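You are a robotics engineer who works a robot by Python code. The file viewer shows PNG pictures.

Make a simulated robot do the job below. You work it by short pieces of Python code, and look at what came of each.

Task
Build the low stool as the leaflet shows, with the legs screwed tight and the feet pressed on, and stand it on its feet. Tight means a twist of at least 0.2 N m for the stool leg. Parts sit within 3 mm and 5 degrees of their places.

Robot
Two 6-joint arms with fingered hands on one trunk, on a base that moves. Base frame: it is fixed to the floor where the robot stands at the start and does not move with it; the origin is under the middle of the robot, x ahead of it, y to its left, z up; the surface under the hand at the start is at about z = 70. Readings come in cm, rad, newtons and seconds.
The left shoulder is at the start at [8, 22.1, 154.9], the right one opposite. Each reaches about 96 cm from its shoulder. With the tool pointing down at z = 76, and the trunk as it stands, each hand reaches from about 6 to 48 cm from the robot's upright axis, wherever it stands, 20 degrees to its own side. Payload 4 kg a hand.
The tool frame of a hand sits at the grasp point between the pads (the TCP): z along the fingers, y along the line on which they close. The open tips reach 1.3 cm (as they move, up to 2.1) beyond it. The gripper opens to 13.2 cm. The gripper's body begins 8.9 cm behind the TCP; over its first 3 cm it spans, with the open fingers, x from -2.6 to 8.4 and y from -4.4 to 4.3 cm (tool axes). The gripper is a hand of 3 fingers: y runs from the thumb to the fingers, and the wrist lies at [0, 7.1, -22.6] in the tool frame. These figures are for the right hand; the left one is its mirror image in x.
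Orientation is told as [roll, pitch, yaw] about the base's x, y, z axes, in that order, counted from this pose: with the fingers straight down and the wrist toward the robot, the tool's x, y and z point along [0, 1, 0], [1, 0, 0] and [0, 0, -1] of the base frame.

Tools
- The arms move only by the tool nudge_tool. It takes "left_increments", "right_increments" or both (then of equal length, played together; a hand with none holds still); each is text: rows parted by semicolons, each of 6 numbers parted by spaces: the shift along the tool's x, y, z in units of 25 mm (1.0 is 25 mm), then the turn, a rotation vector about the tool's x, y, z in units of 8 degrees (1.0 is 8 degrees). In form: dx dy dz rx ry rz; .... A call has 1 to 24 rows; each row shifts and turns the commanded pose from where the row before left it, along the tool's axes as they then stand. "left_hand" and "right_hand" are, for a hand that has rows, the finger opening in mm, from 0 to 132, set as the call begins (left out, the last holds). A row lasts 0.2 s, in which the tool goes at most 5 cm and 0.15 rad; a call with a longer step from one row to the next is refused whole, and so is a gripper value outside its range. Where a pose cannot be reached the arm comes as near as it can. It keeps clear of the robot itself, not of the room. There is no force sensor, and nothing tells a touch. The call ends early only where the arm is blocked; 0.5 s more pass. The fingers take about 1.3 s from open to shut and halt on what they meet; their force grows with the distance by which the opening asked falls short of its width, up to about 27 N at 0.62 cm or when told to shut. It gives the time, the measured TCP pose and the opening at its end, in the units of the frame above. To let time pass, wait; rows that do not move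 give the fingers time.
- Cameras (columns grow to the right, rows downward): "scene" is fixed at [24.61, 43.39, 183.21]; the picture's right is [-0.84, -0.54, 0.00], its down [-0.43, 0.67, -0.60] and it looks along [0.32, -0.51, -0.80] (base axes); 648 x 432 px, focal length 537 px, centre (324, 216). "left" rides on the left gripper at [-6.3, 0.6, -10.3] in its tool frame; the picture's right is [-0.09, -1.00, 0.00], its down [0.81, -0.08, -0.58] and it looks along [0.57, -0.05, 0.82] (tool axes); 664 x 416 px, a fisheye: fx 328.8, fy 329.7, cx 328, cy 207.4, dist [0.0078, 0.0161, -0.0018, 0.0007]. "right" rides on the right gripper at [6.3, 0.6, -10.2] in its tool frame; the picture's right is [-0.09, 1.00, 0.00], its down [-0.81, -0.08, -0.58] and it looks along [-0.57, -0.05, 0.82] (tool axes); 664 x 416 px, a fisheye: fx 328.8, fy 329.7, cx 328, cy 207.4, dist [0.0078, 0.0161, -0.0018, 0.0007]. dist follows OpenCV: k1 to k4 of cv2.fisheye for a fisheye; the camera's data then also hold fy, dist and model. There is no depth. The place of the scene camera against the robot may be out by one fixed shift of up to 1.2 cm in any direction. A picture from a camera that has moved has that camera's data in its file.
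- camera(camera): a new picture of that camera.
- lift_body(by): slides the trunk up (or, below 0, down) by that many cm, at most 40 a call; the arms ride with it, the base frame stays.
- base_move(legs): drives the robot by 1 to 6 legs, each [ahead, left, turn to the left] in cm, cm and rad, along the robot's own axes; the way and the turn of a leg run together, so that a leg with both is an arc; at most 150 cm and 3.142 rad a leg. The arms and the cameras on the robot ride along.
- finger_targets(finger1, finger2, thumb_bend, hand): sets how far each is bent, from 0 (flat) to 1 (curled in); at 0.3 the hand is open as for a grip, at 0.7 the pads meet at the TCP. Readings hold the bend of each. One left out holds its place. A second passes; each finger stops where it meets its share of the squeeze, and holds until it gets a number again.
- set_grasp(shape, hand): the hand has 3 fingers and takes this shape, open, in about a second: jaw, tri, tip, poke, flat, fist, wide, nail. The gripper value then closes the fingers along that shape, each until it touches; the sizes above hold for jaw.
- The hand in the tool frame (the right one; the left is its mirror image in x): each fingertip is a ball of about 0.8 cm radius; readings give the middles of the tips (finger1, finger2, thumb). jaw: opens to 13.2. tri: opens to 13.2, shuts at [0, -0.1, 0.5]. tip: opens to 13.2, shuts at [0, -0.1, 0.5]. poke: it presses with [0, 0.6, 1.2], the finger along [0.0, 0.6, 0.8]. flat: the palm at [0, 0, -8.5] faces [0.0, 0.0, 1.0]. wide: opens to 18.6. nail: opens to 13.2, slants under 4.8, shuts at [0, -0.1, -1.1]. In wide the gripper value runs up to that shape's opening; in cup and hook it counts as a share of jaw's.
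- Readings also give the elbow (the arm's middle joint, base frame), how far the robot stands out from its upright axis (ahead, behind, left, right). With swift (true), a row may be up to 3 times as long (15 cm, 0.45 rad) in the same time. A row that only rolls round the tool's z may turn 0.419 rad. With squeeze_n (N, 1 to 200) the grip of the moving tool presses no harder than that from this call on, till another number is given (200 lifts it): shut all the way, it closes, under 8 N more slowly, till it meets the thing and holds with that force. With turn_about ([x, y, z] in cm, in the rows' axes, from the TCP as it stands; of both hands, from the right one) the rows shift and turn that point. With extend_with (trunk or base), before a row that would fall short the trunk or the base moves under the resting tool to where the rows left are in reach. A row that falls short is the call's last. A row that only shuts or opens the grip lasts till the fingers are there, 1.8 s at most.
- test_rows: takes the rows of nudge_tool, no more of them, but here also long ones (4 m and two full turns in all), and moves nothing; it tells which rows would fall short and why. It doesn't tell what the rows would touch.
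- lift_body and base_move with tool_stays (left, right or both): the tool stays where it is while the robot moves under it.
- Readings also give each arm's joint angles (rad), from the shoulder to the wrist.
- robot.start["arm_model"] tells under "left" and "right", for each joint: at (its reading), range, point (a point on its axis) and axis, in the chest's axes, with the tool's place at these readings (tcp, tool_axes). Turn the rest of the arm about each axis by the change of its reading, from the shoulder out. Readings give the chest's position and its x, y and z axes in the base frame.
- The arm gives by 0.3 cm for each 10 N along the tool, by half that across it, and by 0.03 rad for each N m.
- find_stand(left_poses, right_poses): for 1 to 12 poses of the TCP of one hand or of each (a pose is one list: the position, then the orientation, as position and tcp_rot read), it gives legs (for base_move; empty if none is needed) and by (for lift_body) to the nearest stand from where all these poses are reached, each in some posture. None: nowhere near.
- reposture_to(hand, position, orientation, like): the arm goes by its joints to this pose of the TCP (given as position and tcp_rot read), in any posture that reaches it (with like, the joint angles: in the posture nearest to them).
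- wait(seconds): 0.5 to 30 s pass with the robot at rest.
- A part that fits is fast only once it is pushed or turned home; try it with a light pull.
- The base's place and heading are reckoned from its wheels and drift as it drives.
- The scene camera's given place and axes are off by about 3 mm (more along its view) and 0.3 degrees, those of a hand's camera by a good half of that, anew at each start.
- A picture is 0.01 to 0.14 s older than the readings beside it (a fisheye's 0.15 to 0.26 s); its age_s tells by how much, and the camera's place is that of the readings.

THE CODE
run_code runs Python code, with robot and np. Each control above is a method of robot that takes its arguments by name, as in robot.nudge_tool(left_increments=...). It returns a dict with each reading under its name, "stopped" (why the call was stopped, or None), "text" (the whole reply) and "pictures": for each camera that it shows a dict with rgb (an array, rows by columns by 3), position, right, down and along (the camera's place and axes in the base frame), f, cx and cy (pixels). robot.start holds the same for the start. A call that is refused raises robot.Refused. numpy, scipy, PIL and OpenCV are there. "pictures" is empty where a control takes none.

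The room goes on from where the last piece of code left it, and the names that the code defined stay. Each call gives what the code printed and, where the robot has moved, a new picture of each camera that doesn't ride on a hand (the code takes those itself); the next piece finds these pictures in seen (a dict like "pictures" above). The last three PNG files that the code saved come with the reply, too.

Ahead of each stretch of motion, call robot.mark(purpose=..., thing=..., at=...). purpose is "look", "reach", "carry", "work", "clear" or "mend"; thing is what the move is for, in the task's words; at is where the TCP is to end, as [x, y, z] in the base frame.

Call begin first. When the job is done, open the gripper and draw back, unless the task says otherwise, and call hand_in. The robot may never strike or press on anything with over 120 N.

Request:
begin()

```text
The code runs in /workdir/runs/start0.
clock: 0.0
left_position: [56.46, 6.19, 91.19]
left_tcp_rot: [0.003, 0.001, 0.0]
left_width: 13.18
left_shape: jaw
left_bend: [0.3, 0.3, 0.3]
left_fingertips: [[-1.21, 7.45, 0.51], [1.21, 7.4, 0.47], [0.06, -7.5, 0.38]]
left_joint angles: [-0.279, 0.648, 0.0, 0.632, 0.19, -1.95, 0.288]
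left_elbow: [32.85, 15.02, 127.55]
right_position: [48.89, -47.46, 91.19]
right_tcp_rot: [0.001, 0.002, 0.0]
right_width: 13.2
right_shape: jaw
right_bend: [0.3, 0.3, 0.3]
right_fingertips: [[1.18, 7.38, 0.52], [-1.2, 7.41, 0.51], [-0.06, -7.46, 0.41]]
right_joint angles: [0.489, 0.483, 0.0, 0.916, -0.34, -2.011, -0.538]
right_elbow: [26.15, -31.81, 123.3]
trunk travel left (down, up): [-80.2, 3.8]
robot x, y, heading: [0.08, -0.16, -0.006]
stands out: [69.7, 29.0, 30.8, 52.9]
chest position: [0.53, -0.25, 154.88]
chest axes: [[1.0, 0.0, -0.0031], [0.0, 1.0, 0.0011], [0.0031, -0.0011, 1.0]]
at 0 s; pictures: scene
```

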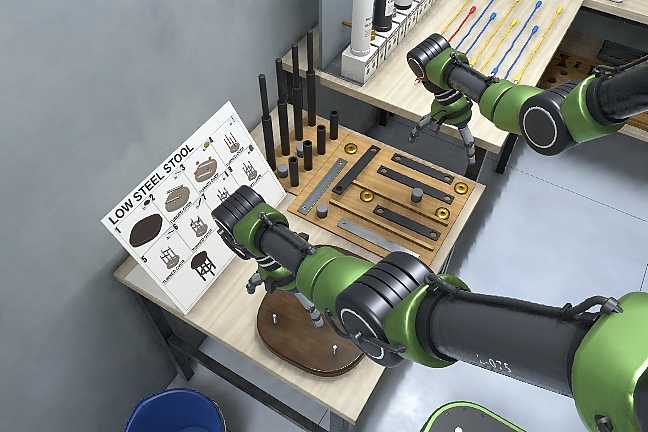

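```python
from PIL import Image
import cv2
def save(p,name,scale=1,crop=None):
    a=p['rgb'] if isinstance(p,dict) else p
    im=Image.fromarray(a)
    if crop: im=im.crop(crop)
    if scale!=1: im=im.resize((int(im.width*scale),int(im.height*scale)),Image.LANCZOS)
    im.save(name)
print(robot.start.keys())
r=robot.camera(camera='scene'); S0=r['pictures']['scene']
r=robot.camera(camera='left'); L0=r['pictures']['left']
r=robot.camera(camera='right'); R0=r['pictures']['right']
print({k:v for k,v in L0.items() if k!='rgb'})
print({k:v for k,v in S0.items() if k!='rgb'})
save(S0,'s.png',5,(90,90,300,320))
save(L0,'l.png',2);save(R0,'r.png',2)
print(robot.start['arm_model'])
```

```text
dict_keys(['stopped', 'text', 'clock', 'left_position', 'left_tcp_rot', 'left_width', 'left_shape', 'left_bend', 'left_fingertips', 'left_joint angles', 'left_elbow', 'right_position', 'right_tcp_rot', 'right_width', 'right_shape', 'right_bend', 'right_fingertips', 'right_joint angles', 'right_elbow', 'trunk travel left (down, up)', 'robot x, y, heading', 'stands out', 'chest position', 'chest axes', 'pictures', 'arm_model'])
{'position': array([ 5.6980e+01, -1.0000e-01,  1.0155e+02]), 'right': array([-9.956e-01, -9.340e-02,  9.000e-04]), 'down': array([-0.0756,  0.8125,  0.578 ]), 'along': array([-0.0547,  0.5754, -0.816 ]), 'f': 328.8, 'cx': 328.0, 'cy': 207.4, 'fy': 329.7, 'dist': array([ 0.0078,  0.0161, -0.0018,  0.0007]), 'model': 'fisheye', 'age_s': 0.219}
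{'position': array([ 24.61,  43.39, 183.21]), 'right': array([-0.8435, -0.5371,  0.    ]), 'down': array([-0.4286,  0.6732, -0.6026]), 'along': array([ 0.3236, -0.5083, -0.798 ]), 'f': 537.3, 'cx': 324.0, 'cy': 216.0, 'age_s': 0.026}
{'left': {'at': [-0.27925, 0.64822, 0.0, 0.63163, 0.19076, -1.95023, 0.28815], 'range': [[-1.8675, 1.8675], [-1.15192, 2.16421], [0.0, 0.0], [0.03491, 2.56563], [-2.86234, 2.86234], [-2.00713, 2.00713], [-3.00197, 3.00197]], 'point': [[7.49, 22.27, 10.37], [7.52, 22.26, 0.01], [14.08, 20.37, -8.93], [32.28, 15.15, -27.5], [41.33, 12.55, -34.25], [62.77, 6.4, -40.85], [58.3, 6.4, -46.23]], 'axis': [[-0.0031, 0.0011, 1.0], [-0.2756, -0.9613, 0.0002], [0.0, 0.0, 0.0], [-0.2756, -0.9613, 0.0002], [-0.9218, 0.2644, 0.2837], [-0.2189, -0.9586, 0.182], [0.6387, 0.0002, 0.7694]], 'slides': [False, False, False, False, False, False, False], 'tcp': [55.82, 6.4, -63.44], 'tool_axes': [[0.0002, 1.0, -0.0004], [1.0, -0.0002, 0.0053], [0.0053, -0.0004, -1.0]]}, 'right': {'at': [0.48922, 0.48258, 0.0, 0.91595, -0.33982, -2.01114, -0.53739], 'range': [[-1.8675, 1.8675], [-1.15192, 2.16421], [0.0, 0.0], [0.03491, 2.56563], [-2.86234, 2.86234], [-2.00713, 2.00713], [-3.00197, 3.00197]], 'point': [[7.49, -21.9, 10.42], [7.52, -21.91, 0.06], [12.16, -24.37, -9.89], [25.95, -31.7, -31.33], [34.91, -36.47, -36.91], [55.14, -47.24, -40.82], [50.67, -47.25, -46.2]], 'axis': [[0.0031, -0.0011, -1.0], [-0.47, -0.8827, -0.0005], [0.0, 0.0, 0.0], [-0.47, -0.8827, -0.0005], [0.8702, -0.4632, -0.1682], [-0.3937, -0.8587, 0.3281], [-0.639, -0.0009, -0.7692]], 'slides': [False, False, False, False, False, False, False], 'tcp': [48.19, -47.27, -63.41], 'tool_axes': [[0.0, 1.0, -0.0012], [1.0, 0.0, 0.005], [0.005, -0.0012, -1.0]]}}
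at 0 s; pictures: s.png, l.png, r.png
```

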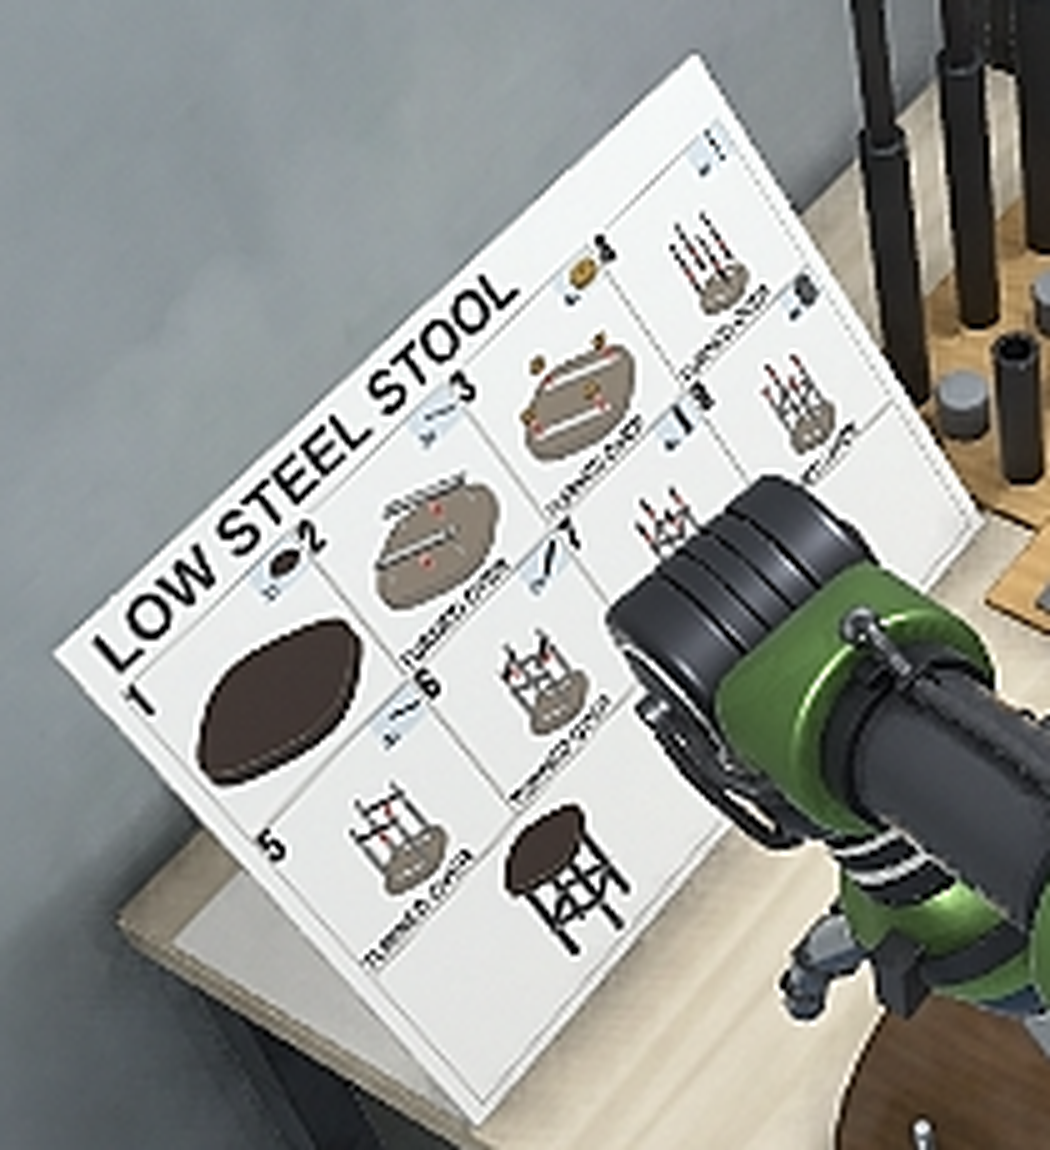

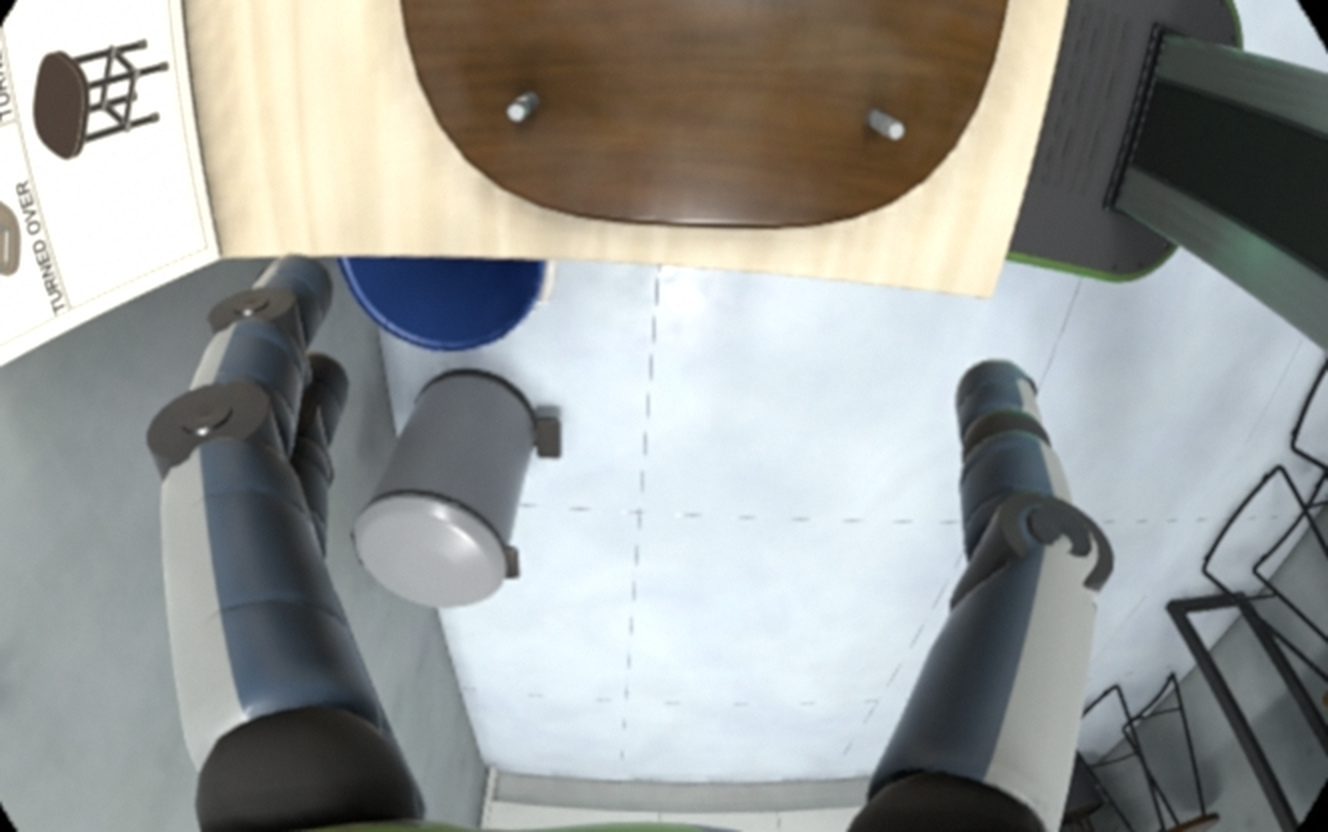

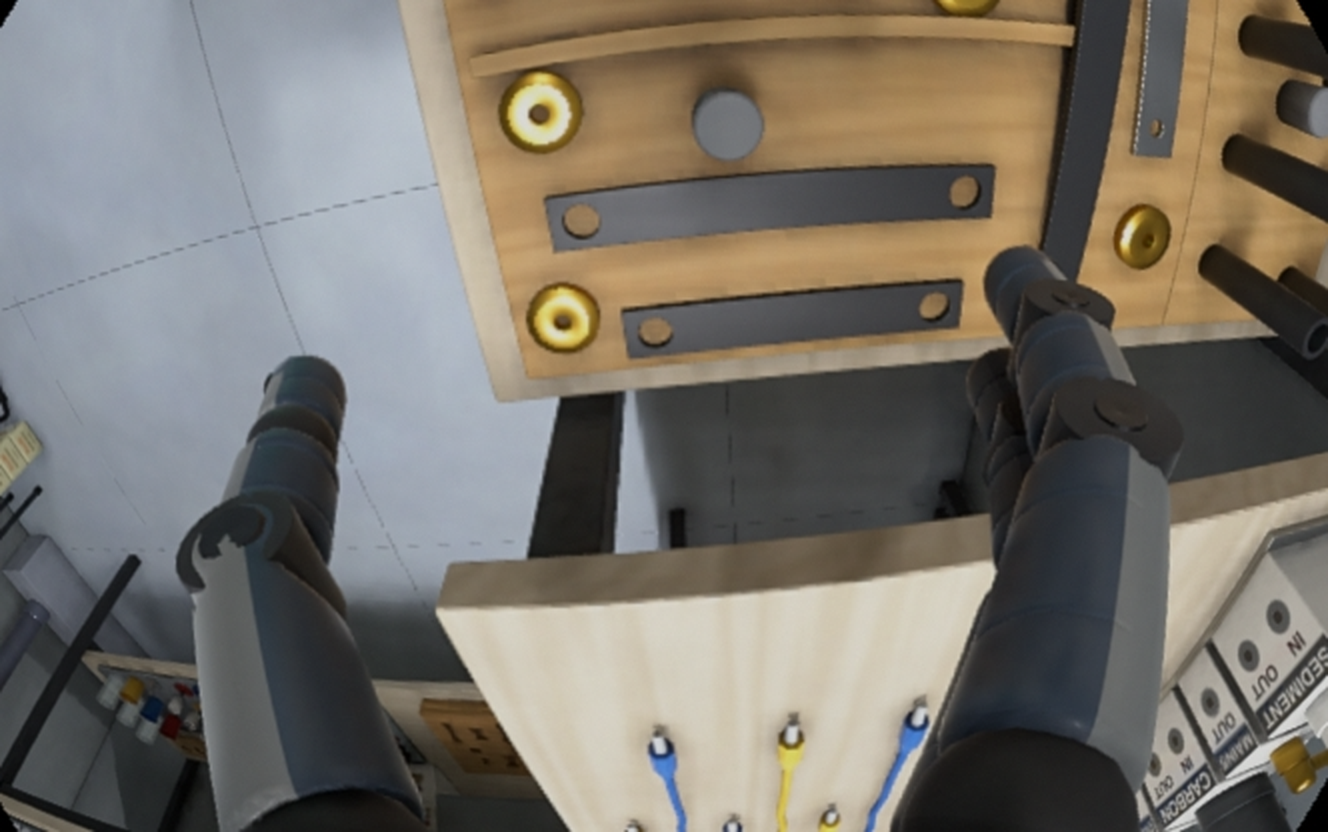

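```python
def avg(cam,n=6):
    ps=[robot.camera(camera=cam)['pictures'][cam] for i in range(n)]
    p=dict(ps[-1]); p['rgb']=np.clip(np.mean([q['rgb'].astype(float) for q in ps],0)+.5,0,255).astype(np.uint8); return p
S0=avg('scene',10)
save(S0,'s.png',5,(245,20,495,280))
save(S0,'s2.png',5,(230,230,420,420))
save(S0,'s3.png',2)
```

```text
at 0 s; pictures: s.png, s2.png, s3.png
```

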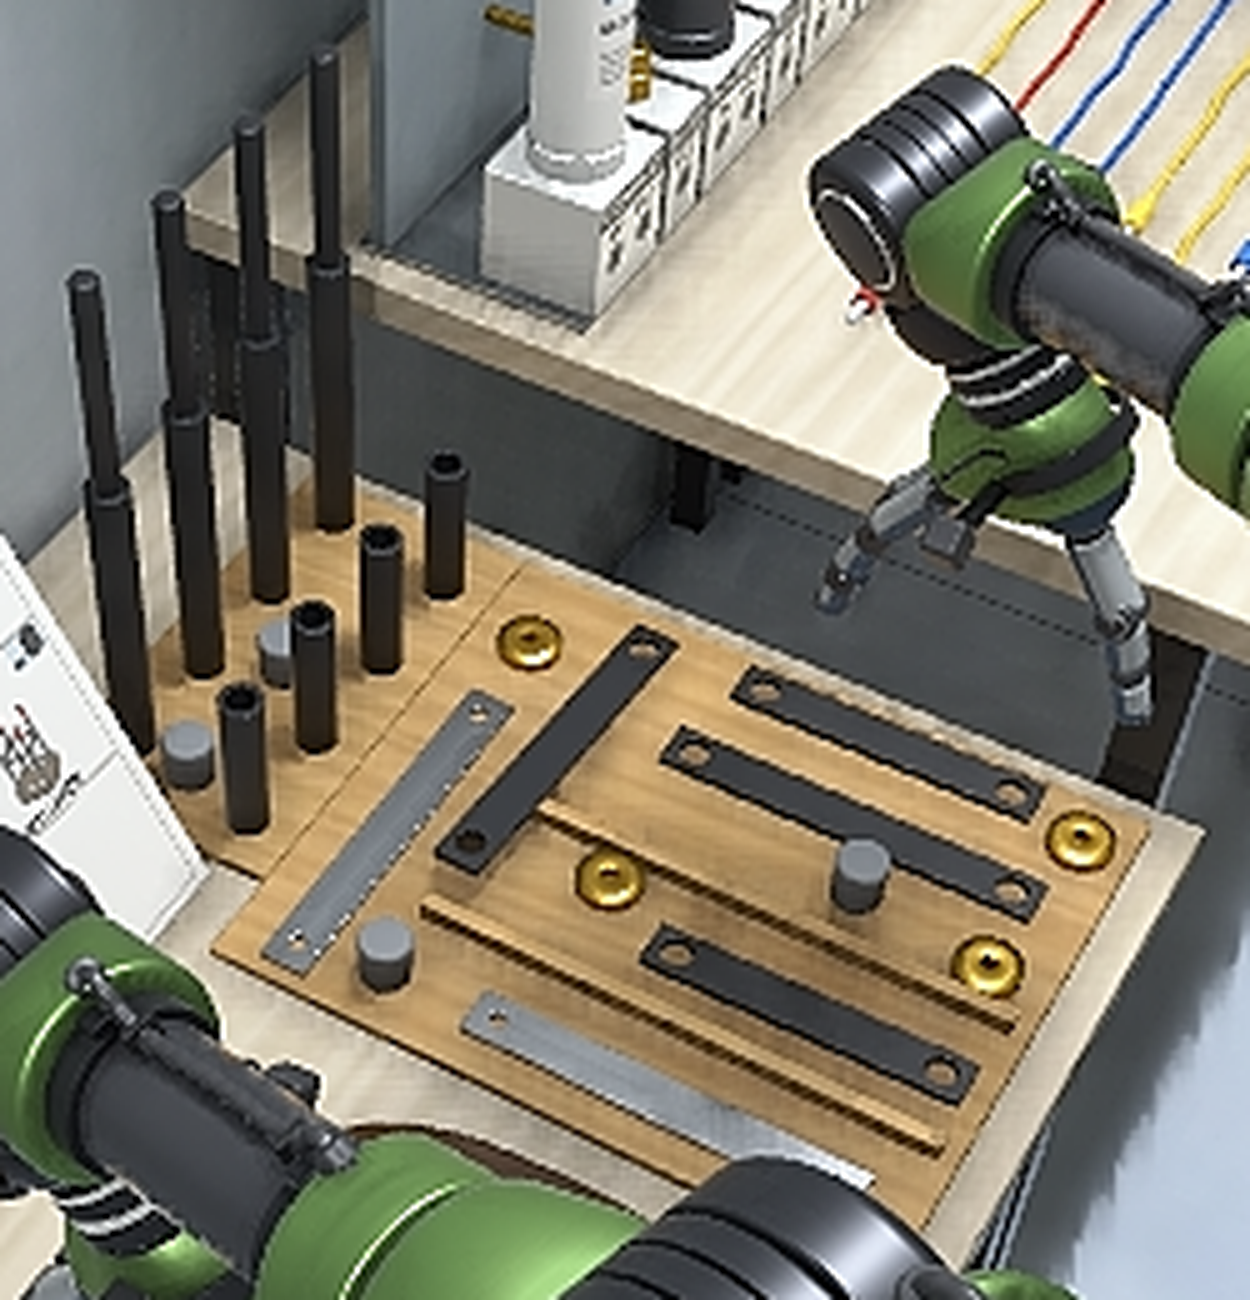

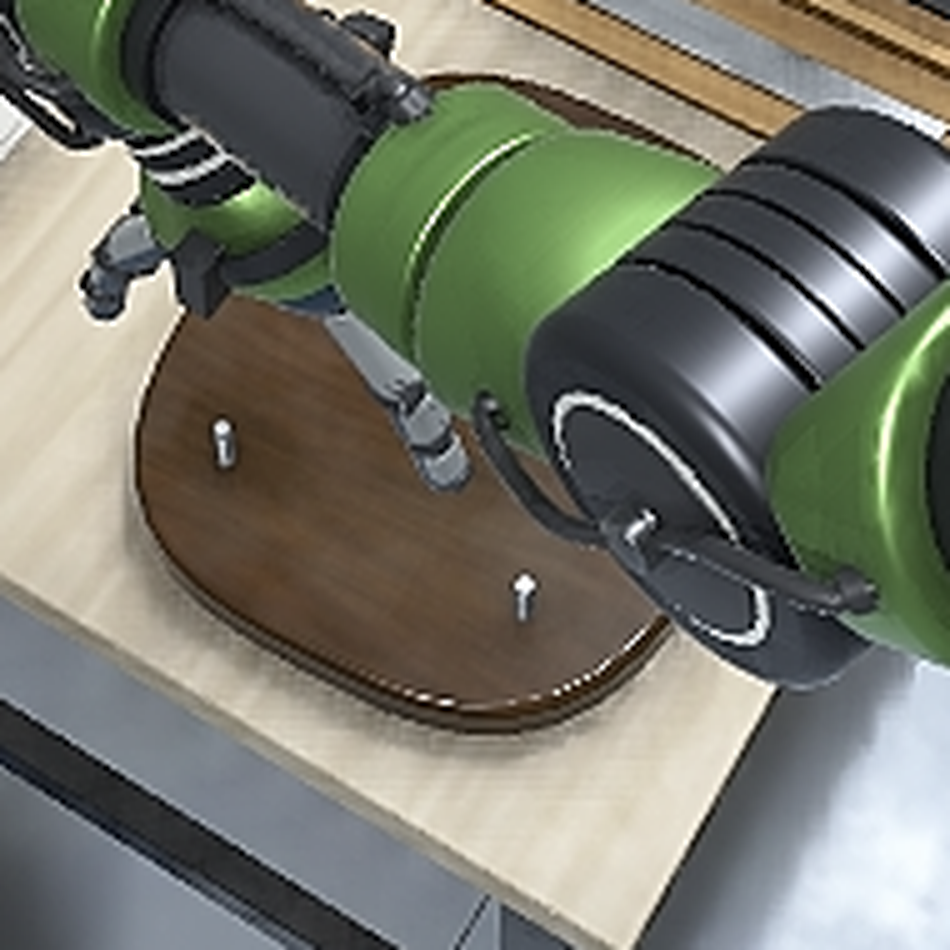

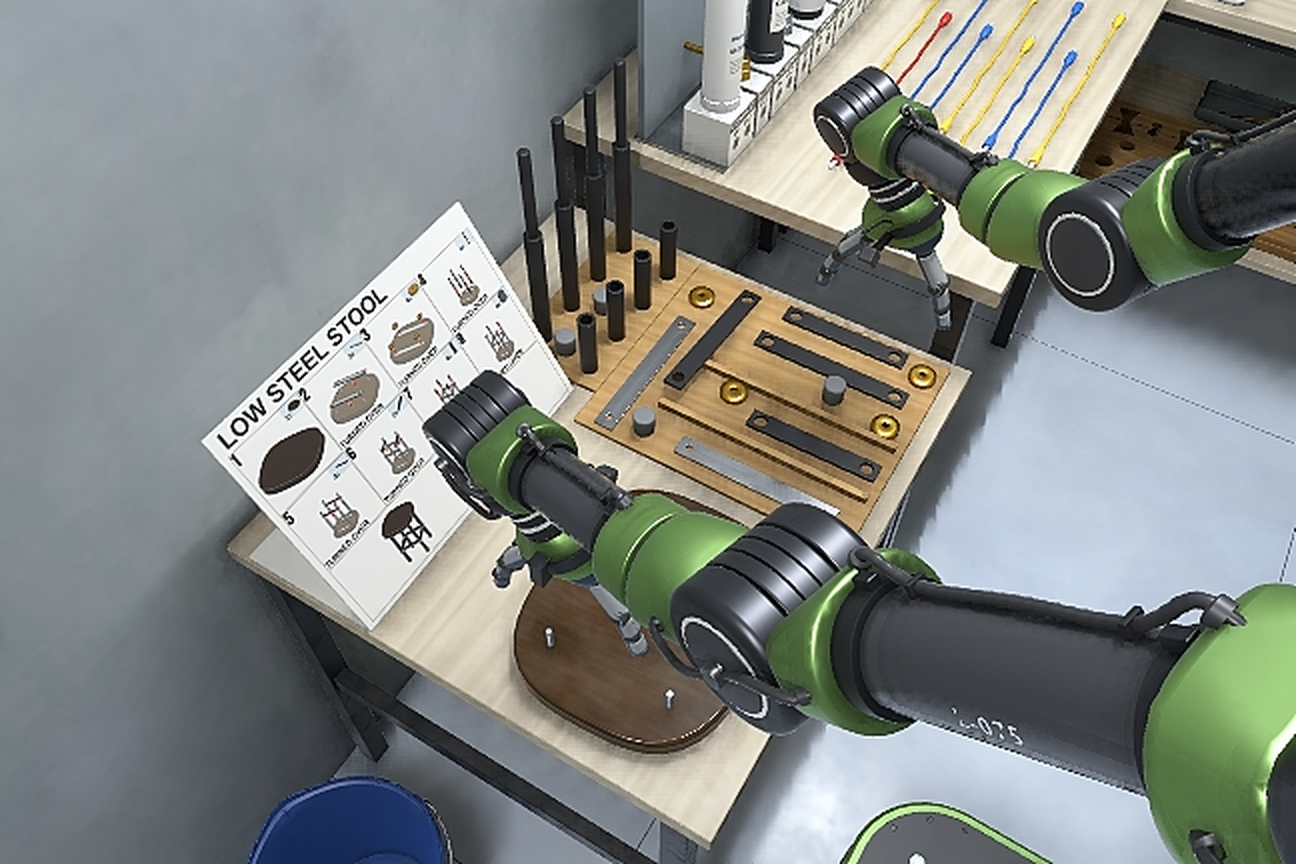

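```python
from scipy.spatial.transform import Rotation as Rot
from scipy.optimize import least_squares
np.set_printoptions(precision=2,suppress=True,linewidth=160)
RB=np.array([[0,1,0],[1,0,0],[0,0,-1]],float).T
def rpy2R(rpy): return Rot.from_euler('xyz',rpy).as_matrix()@RB
def R2rpy(R): return Rot.from_matrix(R@RB.T).as_euler('xyz')
def camR(p):
    M=np.array([p['right'],p['down'],p['along']],float); u,s,vt=np.linalg.svd(M); return u@vt
def ray(p,u,v):
    M=camR(p)
    if p.get('model')=='fisheye':
        x=(u-p['cx'])/p['f']; y=(v-p['cy'])/p['fy']; td=np.hypot(x,y); k=p['dist']; t=td
        for i in range(20): t=td/(1+k[0]*t**2+k[1]*t**4+k[2]*t**6+k[3]*t**8)
        d=np.array([x/td*np.sin(t),y/td*np.sin(t),np.cos(t)]) if td>1e-9 else np.array([0,0,1.])
    else:
        d=np.array([(u-p['cx'])/p['f'],(v-p['cy'])/p['f'],1]); d/=np.linalg.norm(d)
    return M.T@d
def proj(p,X):
    X=np.asarray(X,float); c=(X-p['position'])@camR(p).T
    if p.get('model')=='fisheye':
        r=np.hypot(c[...,0],c[...,1]); t=np.arctan2(r,c[...,2]); k=p['dist']; td=t*(1+k[0]*t**2+k[1]*t**4+k[2]*t**6+k[3]*t**8)
        r=np.maximum(r,1e-9)
        return np.stack([p['cx']+p['f']*td*c[...,0]/r,p['cy']+p['fy']*td*c[...,1]/r],-1)
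    return np.stack([p['cx']+p['f']*c[...,0]/c[...,2],p['cy']+p['f']*c[...,1]/c[...,2]],-1)
def hit(p,u,v,z):
    d=ray(p,u,v); return p['position']+d*(z-p['position'][2])/d[2]
def tri(obs):
    A=np.zeros((3,3));b=np.zeros(3)
    for p,u,v in obs:
        d=ray(p,u,v); P=np.eye(3)-np.outer(d,d); A+=P;b+=P@p['position']
    X=np.linalg.solve(A,b)
    return X,[float(np.round(np.linalg.norm(proj(p,X)-[u,v]),2)) for p,u,v in obs]
def ortho(p,z,x0,x1,y0,y1,ppc=20,grid=5,name=None):
    # top view: image up = +x, image left = +y
    H=int((x1-x0)*ppc);W=int((y1-y0)*ppc)
    xs=x1-(np.arange(H)+.5)/ppc; ys=y1-(np.arange(W)+.5)/ppc
    X=np.stack([np.repeat(xs[:,None],W,1),np.repeat(ys[None],H,0),np.full((H,W),z)],-1)
    uv=proj(p,X).astype(np.float32)
    im=cv2.remap(p['rgb'],uv[...,0],uv[...,1],cv2.INTER_CUBIC)
    if grid:
        im=im.copy()
        for x in np.arange(np.ceil(x0/grid)*grid,x1,grid):
            r=int((x1-x)*ppc); cv2.line(im,(0,r),(14,r),(255,0,0),1); cv2.putText(im,'%g'%x,(16,r+4),0,.45,(255,0,0),1)
            for y in np.arange(np.ceil(y0/grid)*grid,y1,grid):
                cv2.drawMarker(im,(int((y1-y)*ppc),r),(255,0,0),0,6,1)
        for y in np.arange(np.ceil(y0/grid)*grid,y1,grid):
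            c=int((y1-y)*ppc); cv2.line(im,(c,0),(c,14),(255,0,0),1); cv2.putText(im,'%g'%y,(c-10,28),0,.45,(255,0,0),1)
    if name: Image.fromarray(im).save(name)
    return im
L0=avg('left');R0=avg('right')
ortho(S0,70.3,30,100,-60,25,15,name='o.png')
ortho(R0,70.3,30,90,-60,-25,20,name='o2.png')
# triangulate washers & studs
def sc(x,y,x0=245,y0=20,s=5): return (x0+x/s-.5,y0+y/s-.5)
def h2(x,y,s=2): return (x/s-.5,y/s-.5)
for a,b in [((1081,840),(563,320)),((988,963),(540,113)),((530,638),(1150,238)),((862,860),(728,124)),((1010,793),(655,331)),((765,690),(934,306)),((1012,892),(581,220)),((692,752),(965,191)),((478,713),(1157,128)),((1205,828),(497,401))]:
    print(tri([(S0,*sc(*a)),(R0,*h2(*b))]))
for a,b in [((222,428),(517,113)),((525,583),(895,130))]:
    print(tri([(S0,*sc(*a,230,230)),(L0,*h2(*b))]))
print(tri([(S0,711/2,845/2),(L0,*h2(992,297))]))
print(tri([(S0,372/2,628/2),(L0,*h2(220,257))]))
```

```text
(array([ 43.52, -54.98,  72.69]), [0.67, 1.78])
(array([ 44.11, -44.91,  72.42]), [1.14, 3.33])
(array([ 76.62, -52.63,  71.43]), [1.01, 2.5])
(array([ 52.1 , -45.93,  74.39]), [1.48, 4.74])
(array([ 48.03, -55.91,  72.84]), [0.97, 2.64])
(array([ 63.32, -56.86,  70.83]), [1.39, 3.6])
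(array([ 45.14, -50.16,  72.16]), [0.98, 2.74])
(array([ 64.44, -50.35,  70.93]), [1.65, 4.52])
(array([ 76.21, -46.37,  70.92]), [1.38, 3.54])
(array([ 38.5 , -60.4 ,  71.33]), [0.11, 0.27])
(array([62.09,  4.25, 76.85]), [1.51, 4.4])
(array([47.51,  3.22, 76.76]), [0.29, 0.75])
(array([36.58, 12.32, 69.78]), [0.65, 1.12])
(array([81.38, 12.91, 70.66]), [2.11, 3.99])
at 0 s; pictures: o.png, o2.png
```

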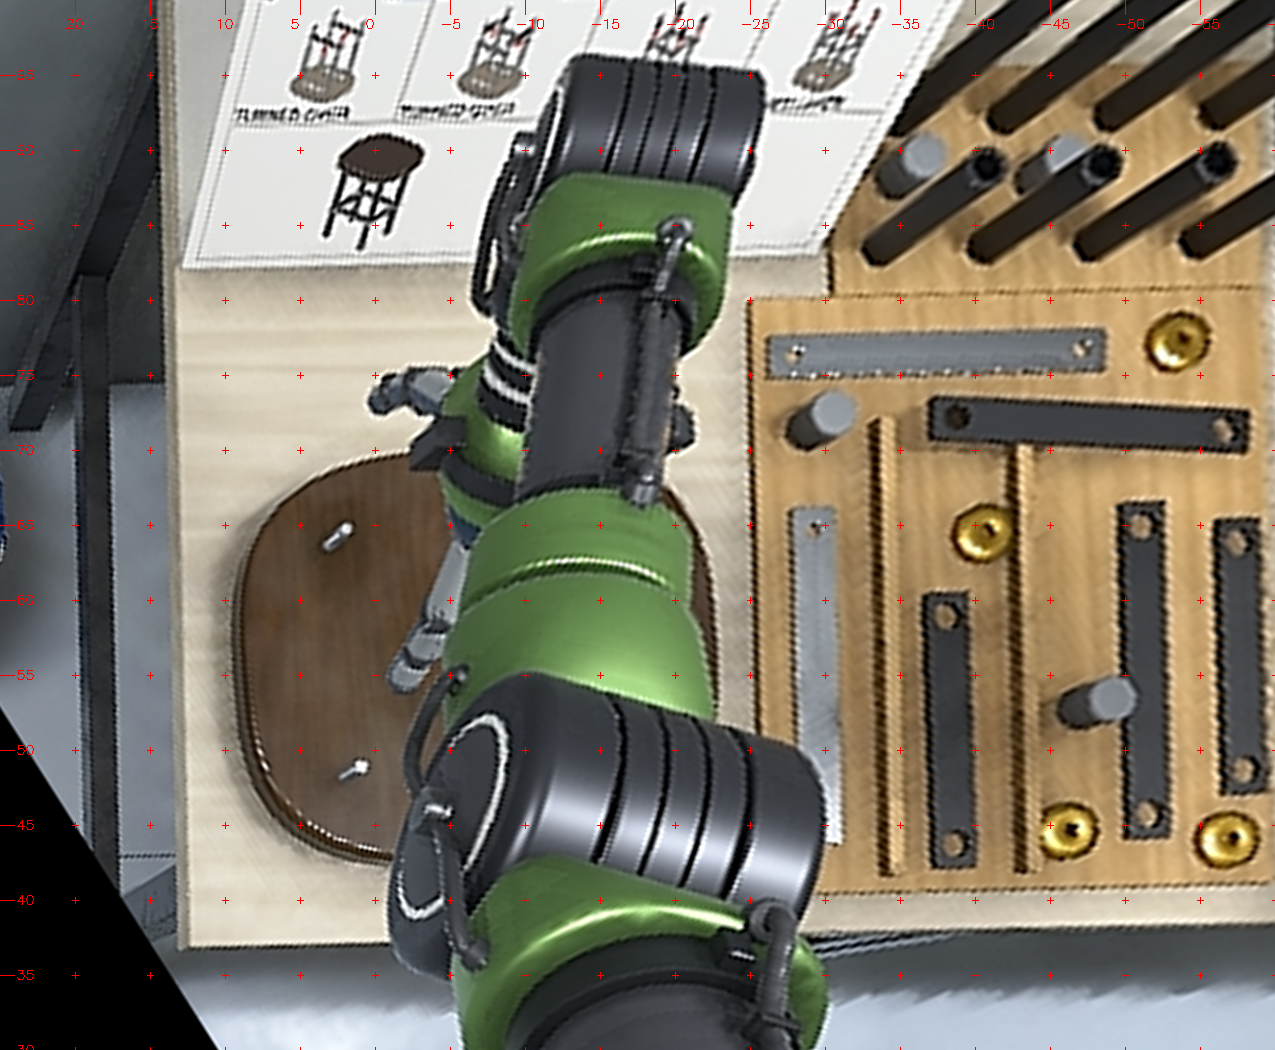

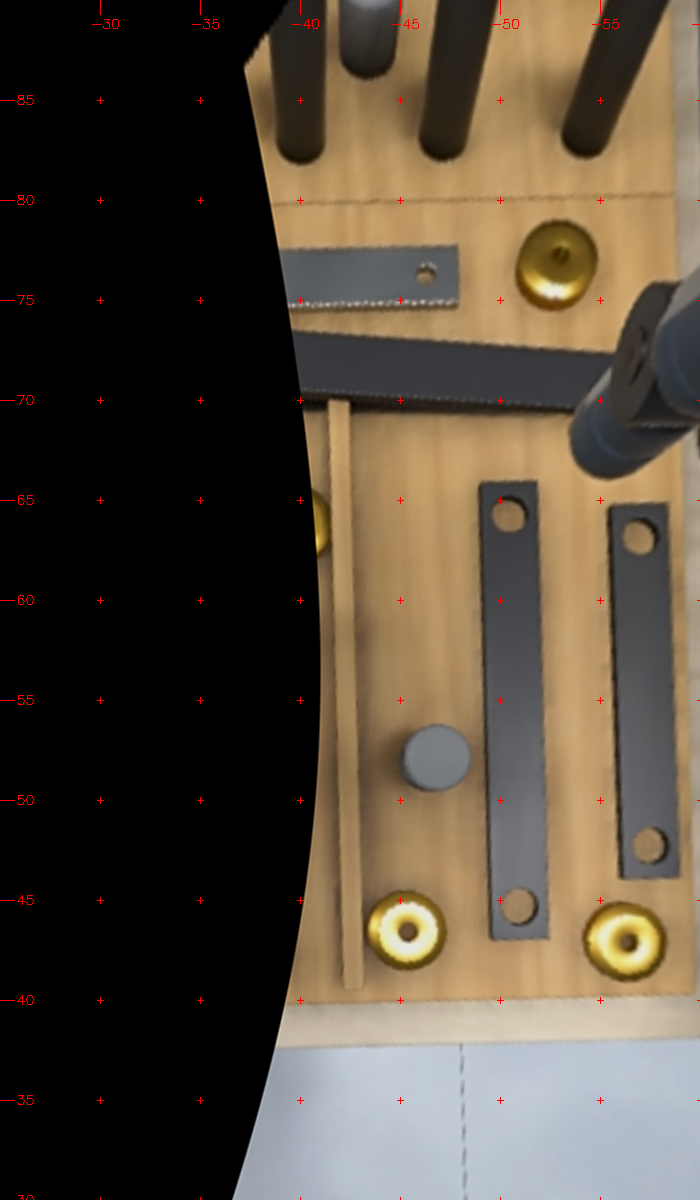

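```python
AM=robot.start['arm_model']
ST={'r':robot.start}
IDX=[0,1,3,4,5,6]
def rodr(a,t):
    K=np.array([[0,-a[2],a[1]],[a[2],0,-a[0]],[-a[1],a[0],0]]); return np.eye(3)+np.sin(t)*K+(1-np.cos(t))*K@K
MM={}
for h in ('left','right'):
    m=AM[h]; ax=np.array(m['axis'])[IDX]; ax/=np.linalg.norm(ax,axis=1)[:,None]
    T=np.array(m['tool_axes']).T; u,s,vt=np.linalg.svd(T)
    MM[h]=dict(at=np.array(m['at'])[IDX],rng=np.array(m['range'])[IDX],pt=np.array(m['point'])[IDX],ax=ax,tcp=np.array(m['tcp']),R=u@vt)
def fk(h,q,full=False):
    m=MM[h]; R=np.eye(3); t=np.zeros(3); pts=[];axs=[]
    for i in range(6):
        pts.append(R@m['pt'][i]+t); axs.append(R@m['ax'][i])
        Ri=rodr(m['ax'][i],q[i]-m['at'][i]); t=t+R@(m['pt'][i]-Ri@m['pt'][i]); R=R@Ri
    if full: return R@m['tcp']+t,R@m['R'],np.array(pts),np.array(axs)
    return R@m['tcp']+t,R@m['R']
def chest(r=None):
    r=r or ST['r']; return np.array(r['chest position']),np.array(r['chest axes']).T
def ik(h,P,R,q0,ch=None,lim=True,it=40):
    c,C=ch or chest(); P=C.T@(np.asarray(P,float)-c); R=C.T@R; q=np.array(q0,float); rg=MM[h]['rng']
    for k in range(it):
        p,Rr,pts,axs=fk(h,q,True)
        e=np.r_[P-p,20*Rot.from_matrix(R@Rr.T).as_rotvec()]
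        if np.linalg.norm(e)<.01: break
        J=np.vstack([np.cross(axs,p-pts).T,20*axs.T])
        dq=np.linalg.solve(J.T@J+.5*np.eye(6),J.T@e); n=np.abs(dq).max()
        q+=dq*min(1,.5/n)
        if lim: q=np.clip(q,rg[:,0],rg[:,1])
    return q,np.linalg.norm(e)
def qnow(h): return np.array(ST['r'][h+'_joint angles'])[IDX]
def Rd(yaw,pitch=0,roll=0): return rpy2R(np.radians([roll,pitch,yaw]))
def marg(h,q): rg=MM[h]['rng']; return np.minimum(q-rg[:,0],rg[:,1]-q)
def yawscan(h,P,ch=None,step=15):
    out={}
    for sg in (1,-1):
        q=qnow(h)
        for y in range(0,sg*226,sg*step):
            q,e=ik(h,P,Rd(y),q,ch,lim=False); out[y]=(e<.1 and marg(h,q).min()>0.01,q.copy(),e)
    return ''.join(('|' if y%90==0 else '')+('#' if out[y][0] else ('x' if out[y][2]>.1 else str(int(np.argmin(marg(h,out[y][1])))))) for y in sorted(out))
print('yaw -225..225')
for h in ('left','right'):
  for P in [(47.5,3,75),(62.5,3,75),(47.5,-16,75),(62.5,-16,75),(47.5,3,100),(62.5,3,100),(47.5,-16,100),(62.5,-16,100),(55,-29,71),(76,-37,71),(76,-52,71),(43,-56,71),(92,-34,96),(92,-55,96),(83,-33,80)]:
    print(h,str(P).ljust(18),yawscan(h,P))
# leaflet corners
for n,uv in [('bl',(372/2,628/2)),('br',(574/2,387/2))]: print(n,hit(S0,*uv,70))
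# leg heights
def vert(p,uv0,uv1,z0):
    B=hit(p,*uv0,z0); d=ray(p,*uv1); o=p['position']; t=np.dot((B-o)[:2],d[:2])/np.dot(d[:2],d[:2]); return B,(o+t*d)
for b,s,t in [((334,518),(329,262),(324,57)),((270,590),(262,340),(248,125)),((204,665),(188,412),(168,200))]:
    print(vert(S0,sc(*b),sc(*s),70.5),vert(S0,sc(*b),sc(*t),70.5)[1])
for b,t in [((445,588),(446,463)),((382,661),(381,538)),((316,740),(313,614)),((247,820),(241,696)),((386,975),(386,938)),((858,897),(862,860))]:
    print(vert(S0,sc(*b),sc(*t),70.5))
```

```text
yaw -225..225
left (47.5, 3, 75)      322|2222#x|xxxxxx|xxxxx#|#####5|5555
left (62.5, 3, 75)      xxx|xxxxxx|xxxxxx|xxxxxx|xxxxxx|xxxx
left (47.5, -16, 75)    xxx|xxxxxx|xxxxxx|xxxxxx|xxxxxx|xxxx
left (62.5, -16, 75)    xxx|xxxxxx|xxxxxx|xxxxxx|xxxxxx|xxxx
left (47.5, 3, 100)     55#|######|444444|4444##|####55|5555
left (62.5, 3, 100)     322|222222|2222xx|######|#####5|5555
left (47.5, -16, 100)   5##|######|444444|4#####|###555|5555
left (62.5, -16, 100)   55#|###xxx|xxxxxx|xxxxx#|222255|555x
left (55, -29, 71)      xxx|xxxxxx|xxxxxx|xxxxxx|xxxxxx|xxxx
left (76, -37, 71)      xxx|xxxxxx|xxxxxx|xxxxxx|xxxxxx|xxxx
left (76, -52, 71)      xxx|xxxxxx|xxxxxx|xxxxxx|xxxxxx|xxxx
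left (43, -56, 71)      xxx|xxxxxx|xxxxxx|xxxxxx|xxxxxx|xxxx
left (92, -34, 96)      xxx|xxxxxx|xxxxxx|xxxxxx|xxxxxx|xxxx
left (92, -55, 96)      xxx|xxxxxx|xxxxxx|xxxxxx|xxxxxx|xxxx
left (83, -33, 80)      xxx|xxxxxx|xxxxxx|xxxxxx|xxxxxx|xxxx
right (47.5, 3, 75)      xx3|333222|#xxxxx|xxxxxx|xxxxx2|2223
right (62.5, 3, 75)      xxx|xxxxxx|xxxxxx|xxxxxx|xxxxxx|xxxx
right (47.5, -16, 75)    555|5#####|###xxx|xxxxx2|222222|2233
right (62.5, -16, 75)    xxx|xxxxxx|xxxxxx|xxxxxx|xxxxxx|xxxx
right (47.5, 3, 100)     555|555###|####44|444444|4#####|##55
right (62.5, 3, 100)     333|332222|2222#x|xxxxxx|######|##55
right (47.5, -16, 100)   555|55####|##4444|444444|######|#555
right (62.5, -16, 100)   555|5#####|###444|44444#|######|5555
right (55, -29, 71)      xxx|xxxxxx|xxxxxx|xxxxxx|xxxxxx|xxxx
right (76, -37, 71)      xxx|xxxxxx|xxxxxx|xxxxxx|xxxxxx|xxxx
right (76, -52, 71)      xxx|xxxxxx|xxxxxx|xxxxxx|xxxxxx|xxxx
right (43, -56, 71)      xxx|xxxxxx|xxxxxx|xxxxxx|xxxxxx|xxxx
right (92, -34, 96)      xxx|xxxxxx|xxxxxx|xxxxxx|xxxxxx|xxxx
right (92, -55, 96)      xxx|xxxxxx|xxxxxx|xxxxxx|xxxxxx|xxxx
right (83, -33, 80)      xxx|xxxxxx|xxxxxx|xxxxxx|xxxxxx|xxxx
bl [82.23 12.52 70.  ]
br [ 83.16 -29.78  70.  ]
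(array([ 92.46, -56.02,  70.5 ]), array([ 92.39, -56.07,  89.45])) [ 92.39 -56.07 102.26]
(array([ 92.28, -48.87,  70.5 ]), array([ 92.06, -49.03,  89.1 ])) [ 92.18 -48.94 102.54]
(array([ 92.07, -41.77,  70.5 ]), array([ 91.88, -41.93,  89.39])) [ 91.99 -41.84 102.63]
(array([ 83.65, -54.56,  70.5 ]), array([ 83.72, -54.52,  80.26]))
(array([ 83.58, -47.56,  70.5 ]), array([ 83.59, -47.55,  80.18]))
(array([ 83.4 , -40.39,  70.5 ]), array([ 83.34, -40.44,  80.48]))
(array([ 83.34, -33.41,  70.5 ]), array([ 83.23, -33.49,  80.42]))
(array([ 71.1 , -28.49,  70.5 ]), array([ 71.09, -28.5 ,  73.67]))
(array([ 52.49, -46.59,  70.5 ]), array([ 52.69, -46.53,  73.55]))
at 0 s; pictures: none, as the robot has not moved
```

```python
ortho(L0,30,-30,60,-30,40,10,grid=10,name='o.png')
save(S0,'s2.png',4,(330,250,648,432))
def ik2(h,P,R,ch,flip=False):
    # closed-ish: seeded numeric IK, elbow-up, wrist pitch negative
    c,C=ch; w=C.T@(np.asarray(P)+R@np.array([0,7.1,-22.6])-c); s=MM[h]['pt'][1]
    az=np.arctan2(w[1]-s[1],w[0]-s[0]); yaw=np.arctan2(R[1,1],R[0,1]); d=(yaw-az+np.pi)%(2*np.pi)-np.pi
    best=None
    for j6 in ([d] if h=='left' else [-d]):
        q0=[az if h=='left' else -az,.6,1.2,0,-1.3,j6]
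        q,e=ik(h,P,R,q0,ch,lim=False); q[5]=(q[5]+np.pi)%(2*np.pi)-np.pi
    return q,e
def ys(h,P,ch,step=15):
    o=''
    for y in range(-180,181,step):
        q,e=ik2(h,P,Rd(y),ch); m=marg(h,q)
        o+=('|' if y%90==0 else '')+('x' if e>.1 else '#' if m.min()>.02 else str(int(np.argmin(m))))
    return o
TG=[(47.5,3,75),(62.5,3,75),(47.5,-16,75),(62.5,-16,75),(47.5,3,104),(62.5,3,104),(47.5,-16,104),(62.5,-16,104),(55,-29,71),(76,-37,71),(76,-52,71),(43,-56,71),(92,-34,100),(92,-55,100),(83,-54,79),(87,-43,72)]
for b in [(15,-8,0)]:
  for zs in (150,140,130):
    ch=(np.array([b[0]+.5,b[1],zs]),Rot.from_euler('z',b[2]).as_matrix()); print(b,zs)
    for P in TG: print('  ',str(P).ljust(18),ys('right',P,ch),'   ',ys('left',P,ch))
for uv,y in [((202/2,440/2),12.5),((458/2,202/2),-29.8)]:
    d=ray(S0,*uv); print(S0['position']+d*(y-S0['position'][1])/d[1])
```

```text
(15, -8, 0) 150
   (47.5, 3, 75)      |######|######|######|######|#     |######|######|######|######|#
   (62.5, 3, 75)      |######|##xxxx|xxxxxx|xxxx##|#     |######|######|######|#####5|#
   (47.5, -16, 75)    |##5###|######|######|######|#     |######|######|######|######|#
   (62.5, -16, 75)    |######|######|######|######|#     |####xx|xxxxxx|xxxx##|######|#
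   (47.5, 3, 104)     |###55#|####44|444444|4444##|#     |####44|444444|444444|####5#|#
   (62.5, 3, 104)     |###5##|###444|444444|444###|#     |#####4|444444|444444|#####5|#
   (47.5, -16, 104)   |##5###|##4444|444444|444###|#     |###444|444444|4444##|###5##|#
   (62.5, -16, 104)   |#5####|#44444|444444|44####|#     |####44|444444|4444##|###55#|#
   (55, -29, 71)      |5#####|######|######|######|5     |xxxxxx|xxxxxx|xxxxxx|xxxxxx|x
   (76, -37, 71)      |xxxxxx|xxxxxx|xxxxxx|xxxxxx|x     |xxxxxx|xxxxxx|xxxxxx|xxxxxx|x
   (76, -52, 71)      |xxxxxx|xxxxxx|xxxxxx|xxxxxx|x     |xxxxxx|xxxxxx|xxxxxx|xxxxxx|x
   (43, -56, 71)      |######|######|######|######|#     |xxxxxx|xxxxxx|xxxxxx|xxxxxx|x
   (92, -34, 100)     |5####x|xxxxxx|xxxxxx|xx####|5     |xxxxxx|xxxxxx|xxxxxx|xxxxxx|x
   (92, -55, 100)     |xxxxxx|xxxxxx|xxxxxx|xxxx#5|x     |xxxxxx|xxxxxx|xxxxxx|xxxxxx|x
   (83, -54, 79)      |xxxxxx|xxxxxx|xxxxxx|xxxxxx|x     |xxxxxx|xxxxxx|xxxxxx|xxxxxx|x
   (87, -43, 72)      |xxxxxx|xxxxxx|xxxxxx|xxxxxx|x     |xxxxxx|xxxxxx|xxxxxx|xxxxxx|x
(15, -8, 0) 140
   (47.5, 3, 75)      |######|######|#44444|4#####|#     |######|#44444|444###|######|#
   (62.5, 3, 75)      |###5##|######|###x##|######|#     |######|##4444|444###|#####5|#
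   (47.5, -16, 75)    |##5###|#####4|444444|######|#     |######|444444|4#####|######|#
   (62.5, -16, 75)    |#5####|#####4|44444#|######|#     |######|######|######|######|#
   (47.5, 3, 104)     |###55#|##4444|444444|444444|#     |224444|444444|444444|422222|2
   (62.5, 3, 104)     |##55##|##4444|444444|4444##|#     |###444|444444|444444|4####5|#
   (47.5, -16, 104)   |225222|444444|444444|444442|2     |#44444|444444|44444#|##55##|#
   (62.5, -16, 104)   |#55###|444444|444444|4444##|#     |###444|444444|44444#|###55#|#
   (55, -29, 71)      |5#####|####44|444###|######|5     |####xx|xxxxxx|xx####|######|#
   (76, -37, 71)      |######|#xxxxx|xxxxx#|######|#     |xxxxxx|xxxxxx|xxxxxx|xxxxxx|x
   (76, -52, 71)      |####xx|xxxxxx|xxxxxx|######|#     |xxxxxx|xxxxxx|xxxxxx|xxxxxx|x
   (43, -56, 71)      |######|444444|######|######|#     |xxxxxx|xxxxxx|xxxxxx|xxxxxx|x
   (92, -34, 100)     |5#####|#xxxxx|xxxxxx|######|5     |xxxxxx|xxxxxx|xxxxxx|xxxxxx|x
   (92, -55, 100)     |###xxx|xxxxxx|xxxxxx|x####5|#     |xxxxxx|xxxxxx|xxxxxx|xxxxxx|x
   (83, -54, 79)      |###xxx|xxxxxx|xxxxxx|x#####|#     |xxxxxx|xxxxxx|xxxxxx|xxxxxx|x
   (87, -43, 72)      |xxxxxx|xxxxxx|xxxxxx|xxxxxx|x     |xxxxxx|xxxxxx|xxxxxx|xxxxxx|x
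(15, -8, 0) 130
   (47.5, 3, 75)      |####5#|#####4|444444|444###|#     |#####4|444444|4444##|####5#|#
   (62.5, 3, 75)      |###5##|#####4|444444|4#####|#     |######|444444|44444#|#####5|#
   (47.5, -16, 75)    |##5###|###444|444444|44####|#     |####44|444444|44####|###5##|#
   (62.5, -16, 75)    |#5####|###444|444444|4#####|#     |#####4|444444|444###|######|#
   (47.5, 3, 104)     |444554|444444|444444|444444|4     |444444|444444|444444|444444|4
   (62.5, 3, 104)     |##55##|444444|444444|444444|#     |444444|444444|444444|444445|4
   (47.5, -16, 104)   |444444|444444|444444|444444|4     |444444|444444|444444|444544|4
   (62.5, -16, 104)   |455444|444444|444444|444444|4     |#44444|444444|444444|4##55#|#
   (55, -29, 71)      |5#####|##4444|444444|######|5     |######|#4444#|######|##5###|#
   (76, -37, 71)      |######|###444|444###|######|#     |xxxxxx|xxxxxx|xxxxxx|xxxxxx|x
   (76, -52, 71)      |######|##xxxx|xx####|######|#     |xxxxxx|xxxxxx|xxxxxx|xxxxxx|x
   (43, -56, 71)      |####44|444444|44####|######|#     |xxxxxx|xxxxxx|xxxxxx|xxxxxx|x
   (92, -34, 100)     |5#####|##xxxx|xxxxx#|######|5     |xxxxxx|xxxxxx|xxxxxx|xxxxxx|x
   (92, -55, 100)     |####xx|xxxxxx|xxxxxx|#####5|#     |xxxxxx|xxxxxx|xxxxxx|xxxxxx|x
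   (83, -54, 79)      |######|xxxxxx|xxxx##|#####5|#     |xxxxxx|xxxxxx|xxxxxx|xxxxxx|x
   (87, -43, 72)      |####xx|xxxxxx|xxxxxx|x####5|#     |xxxxxx|xxxxxx|xxxxxx|xxxxxx|x
[98.48 12.5  94.8 ]
[ 98.73 -29.8   95.36]
at 0 s; pictures: o.png, s2.png
```

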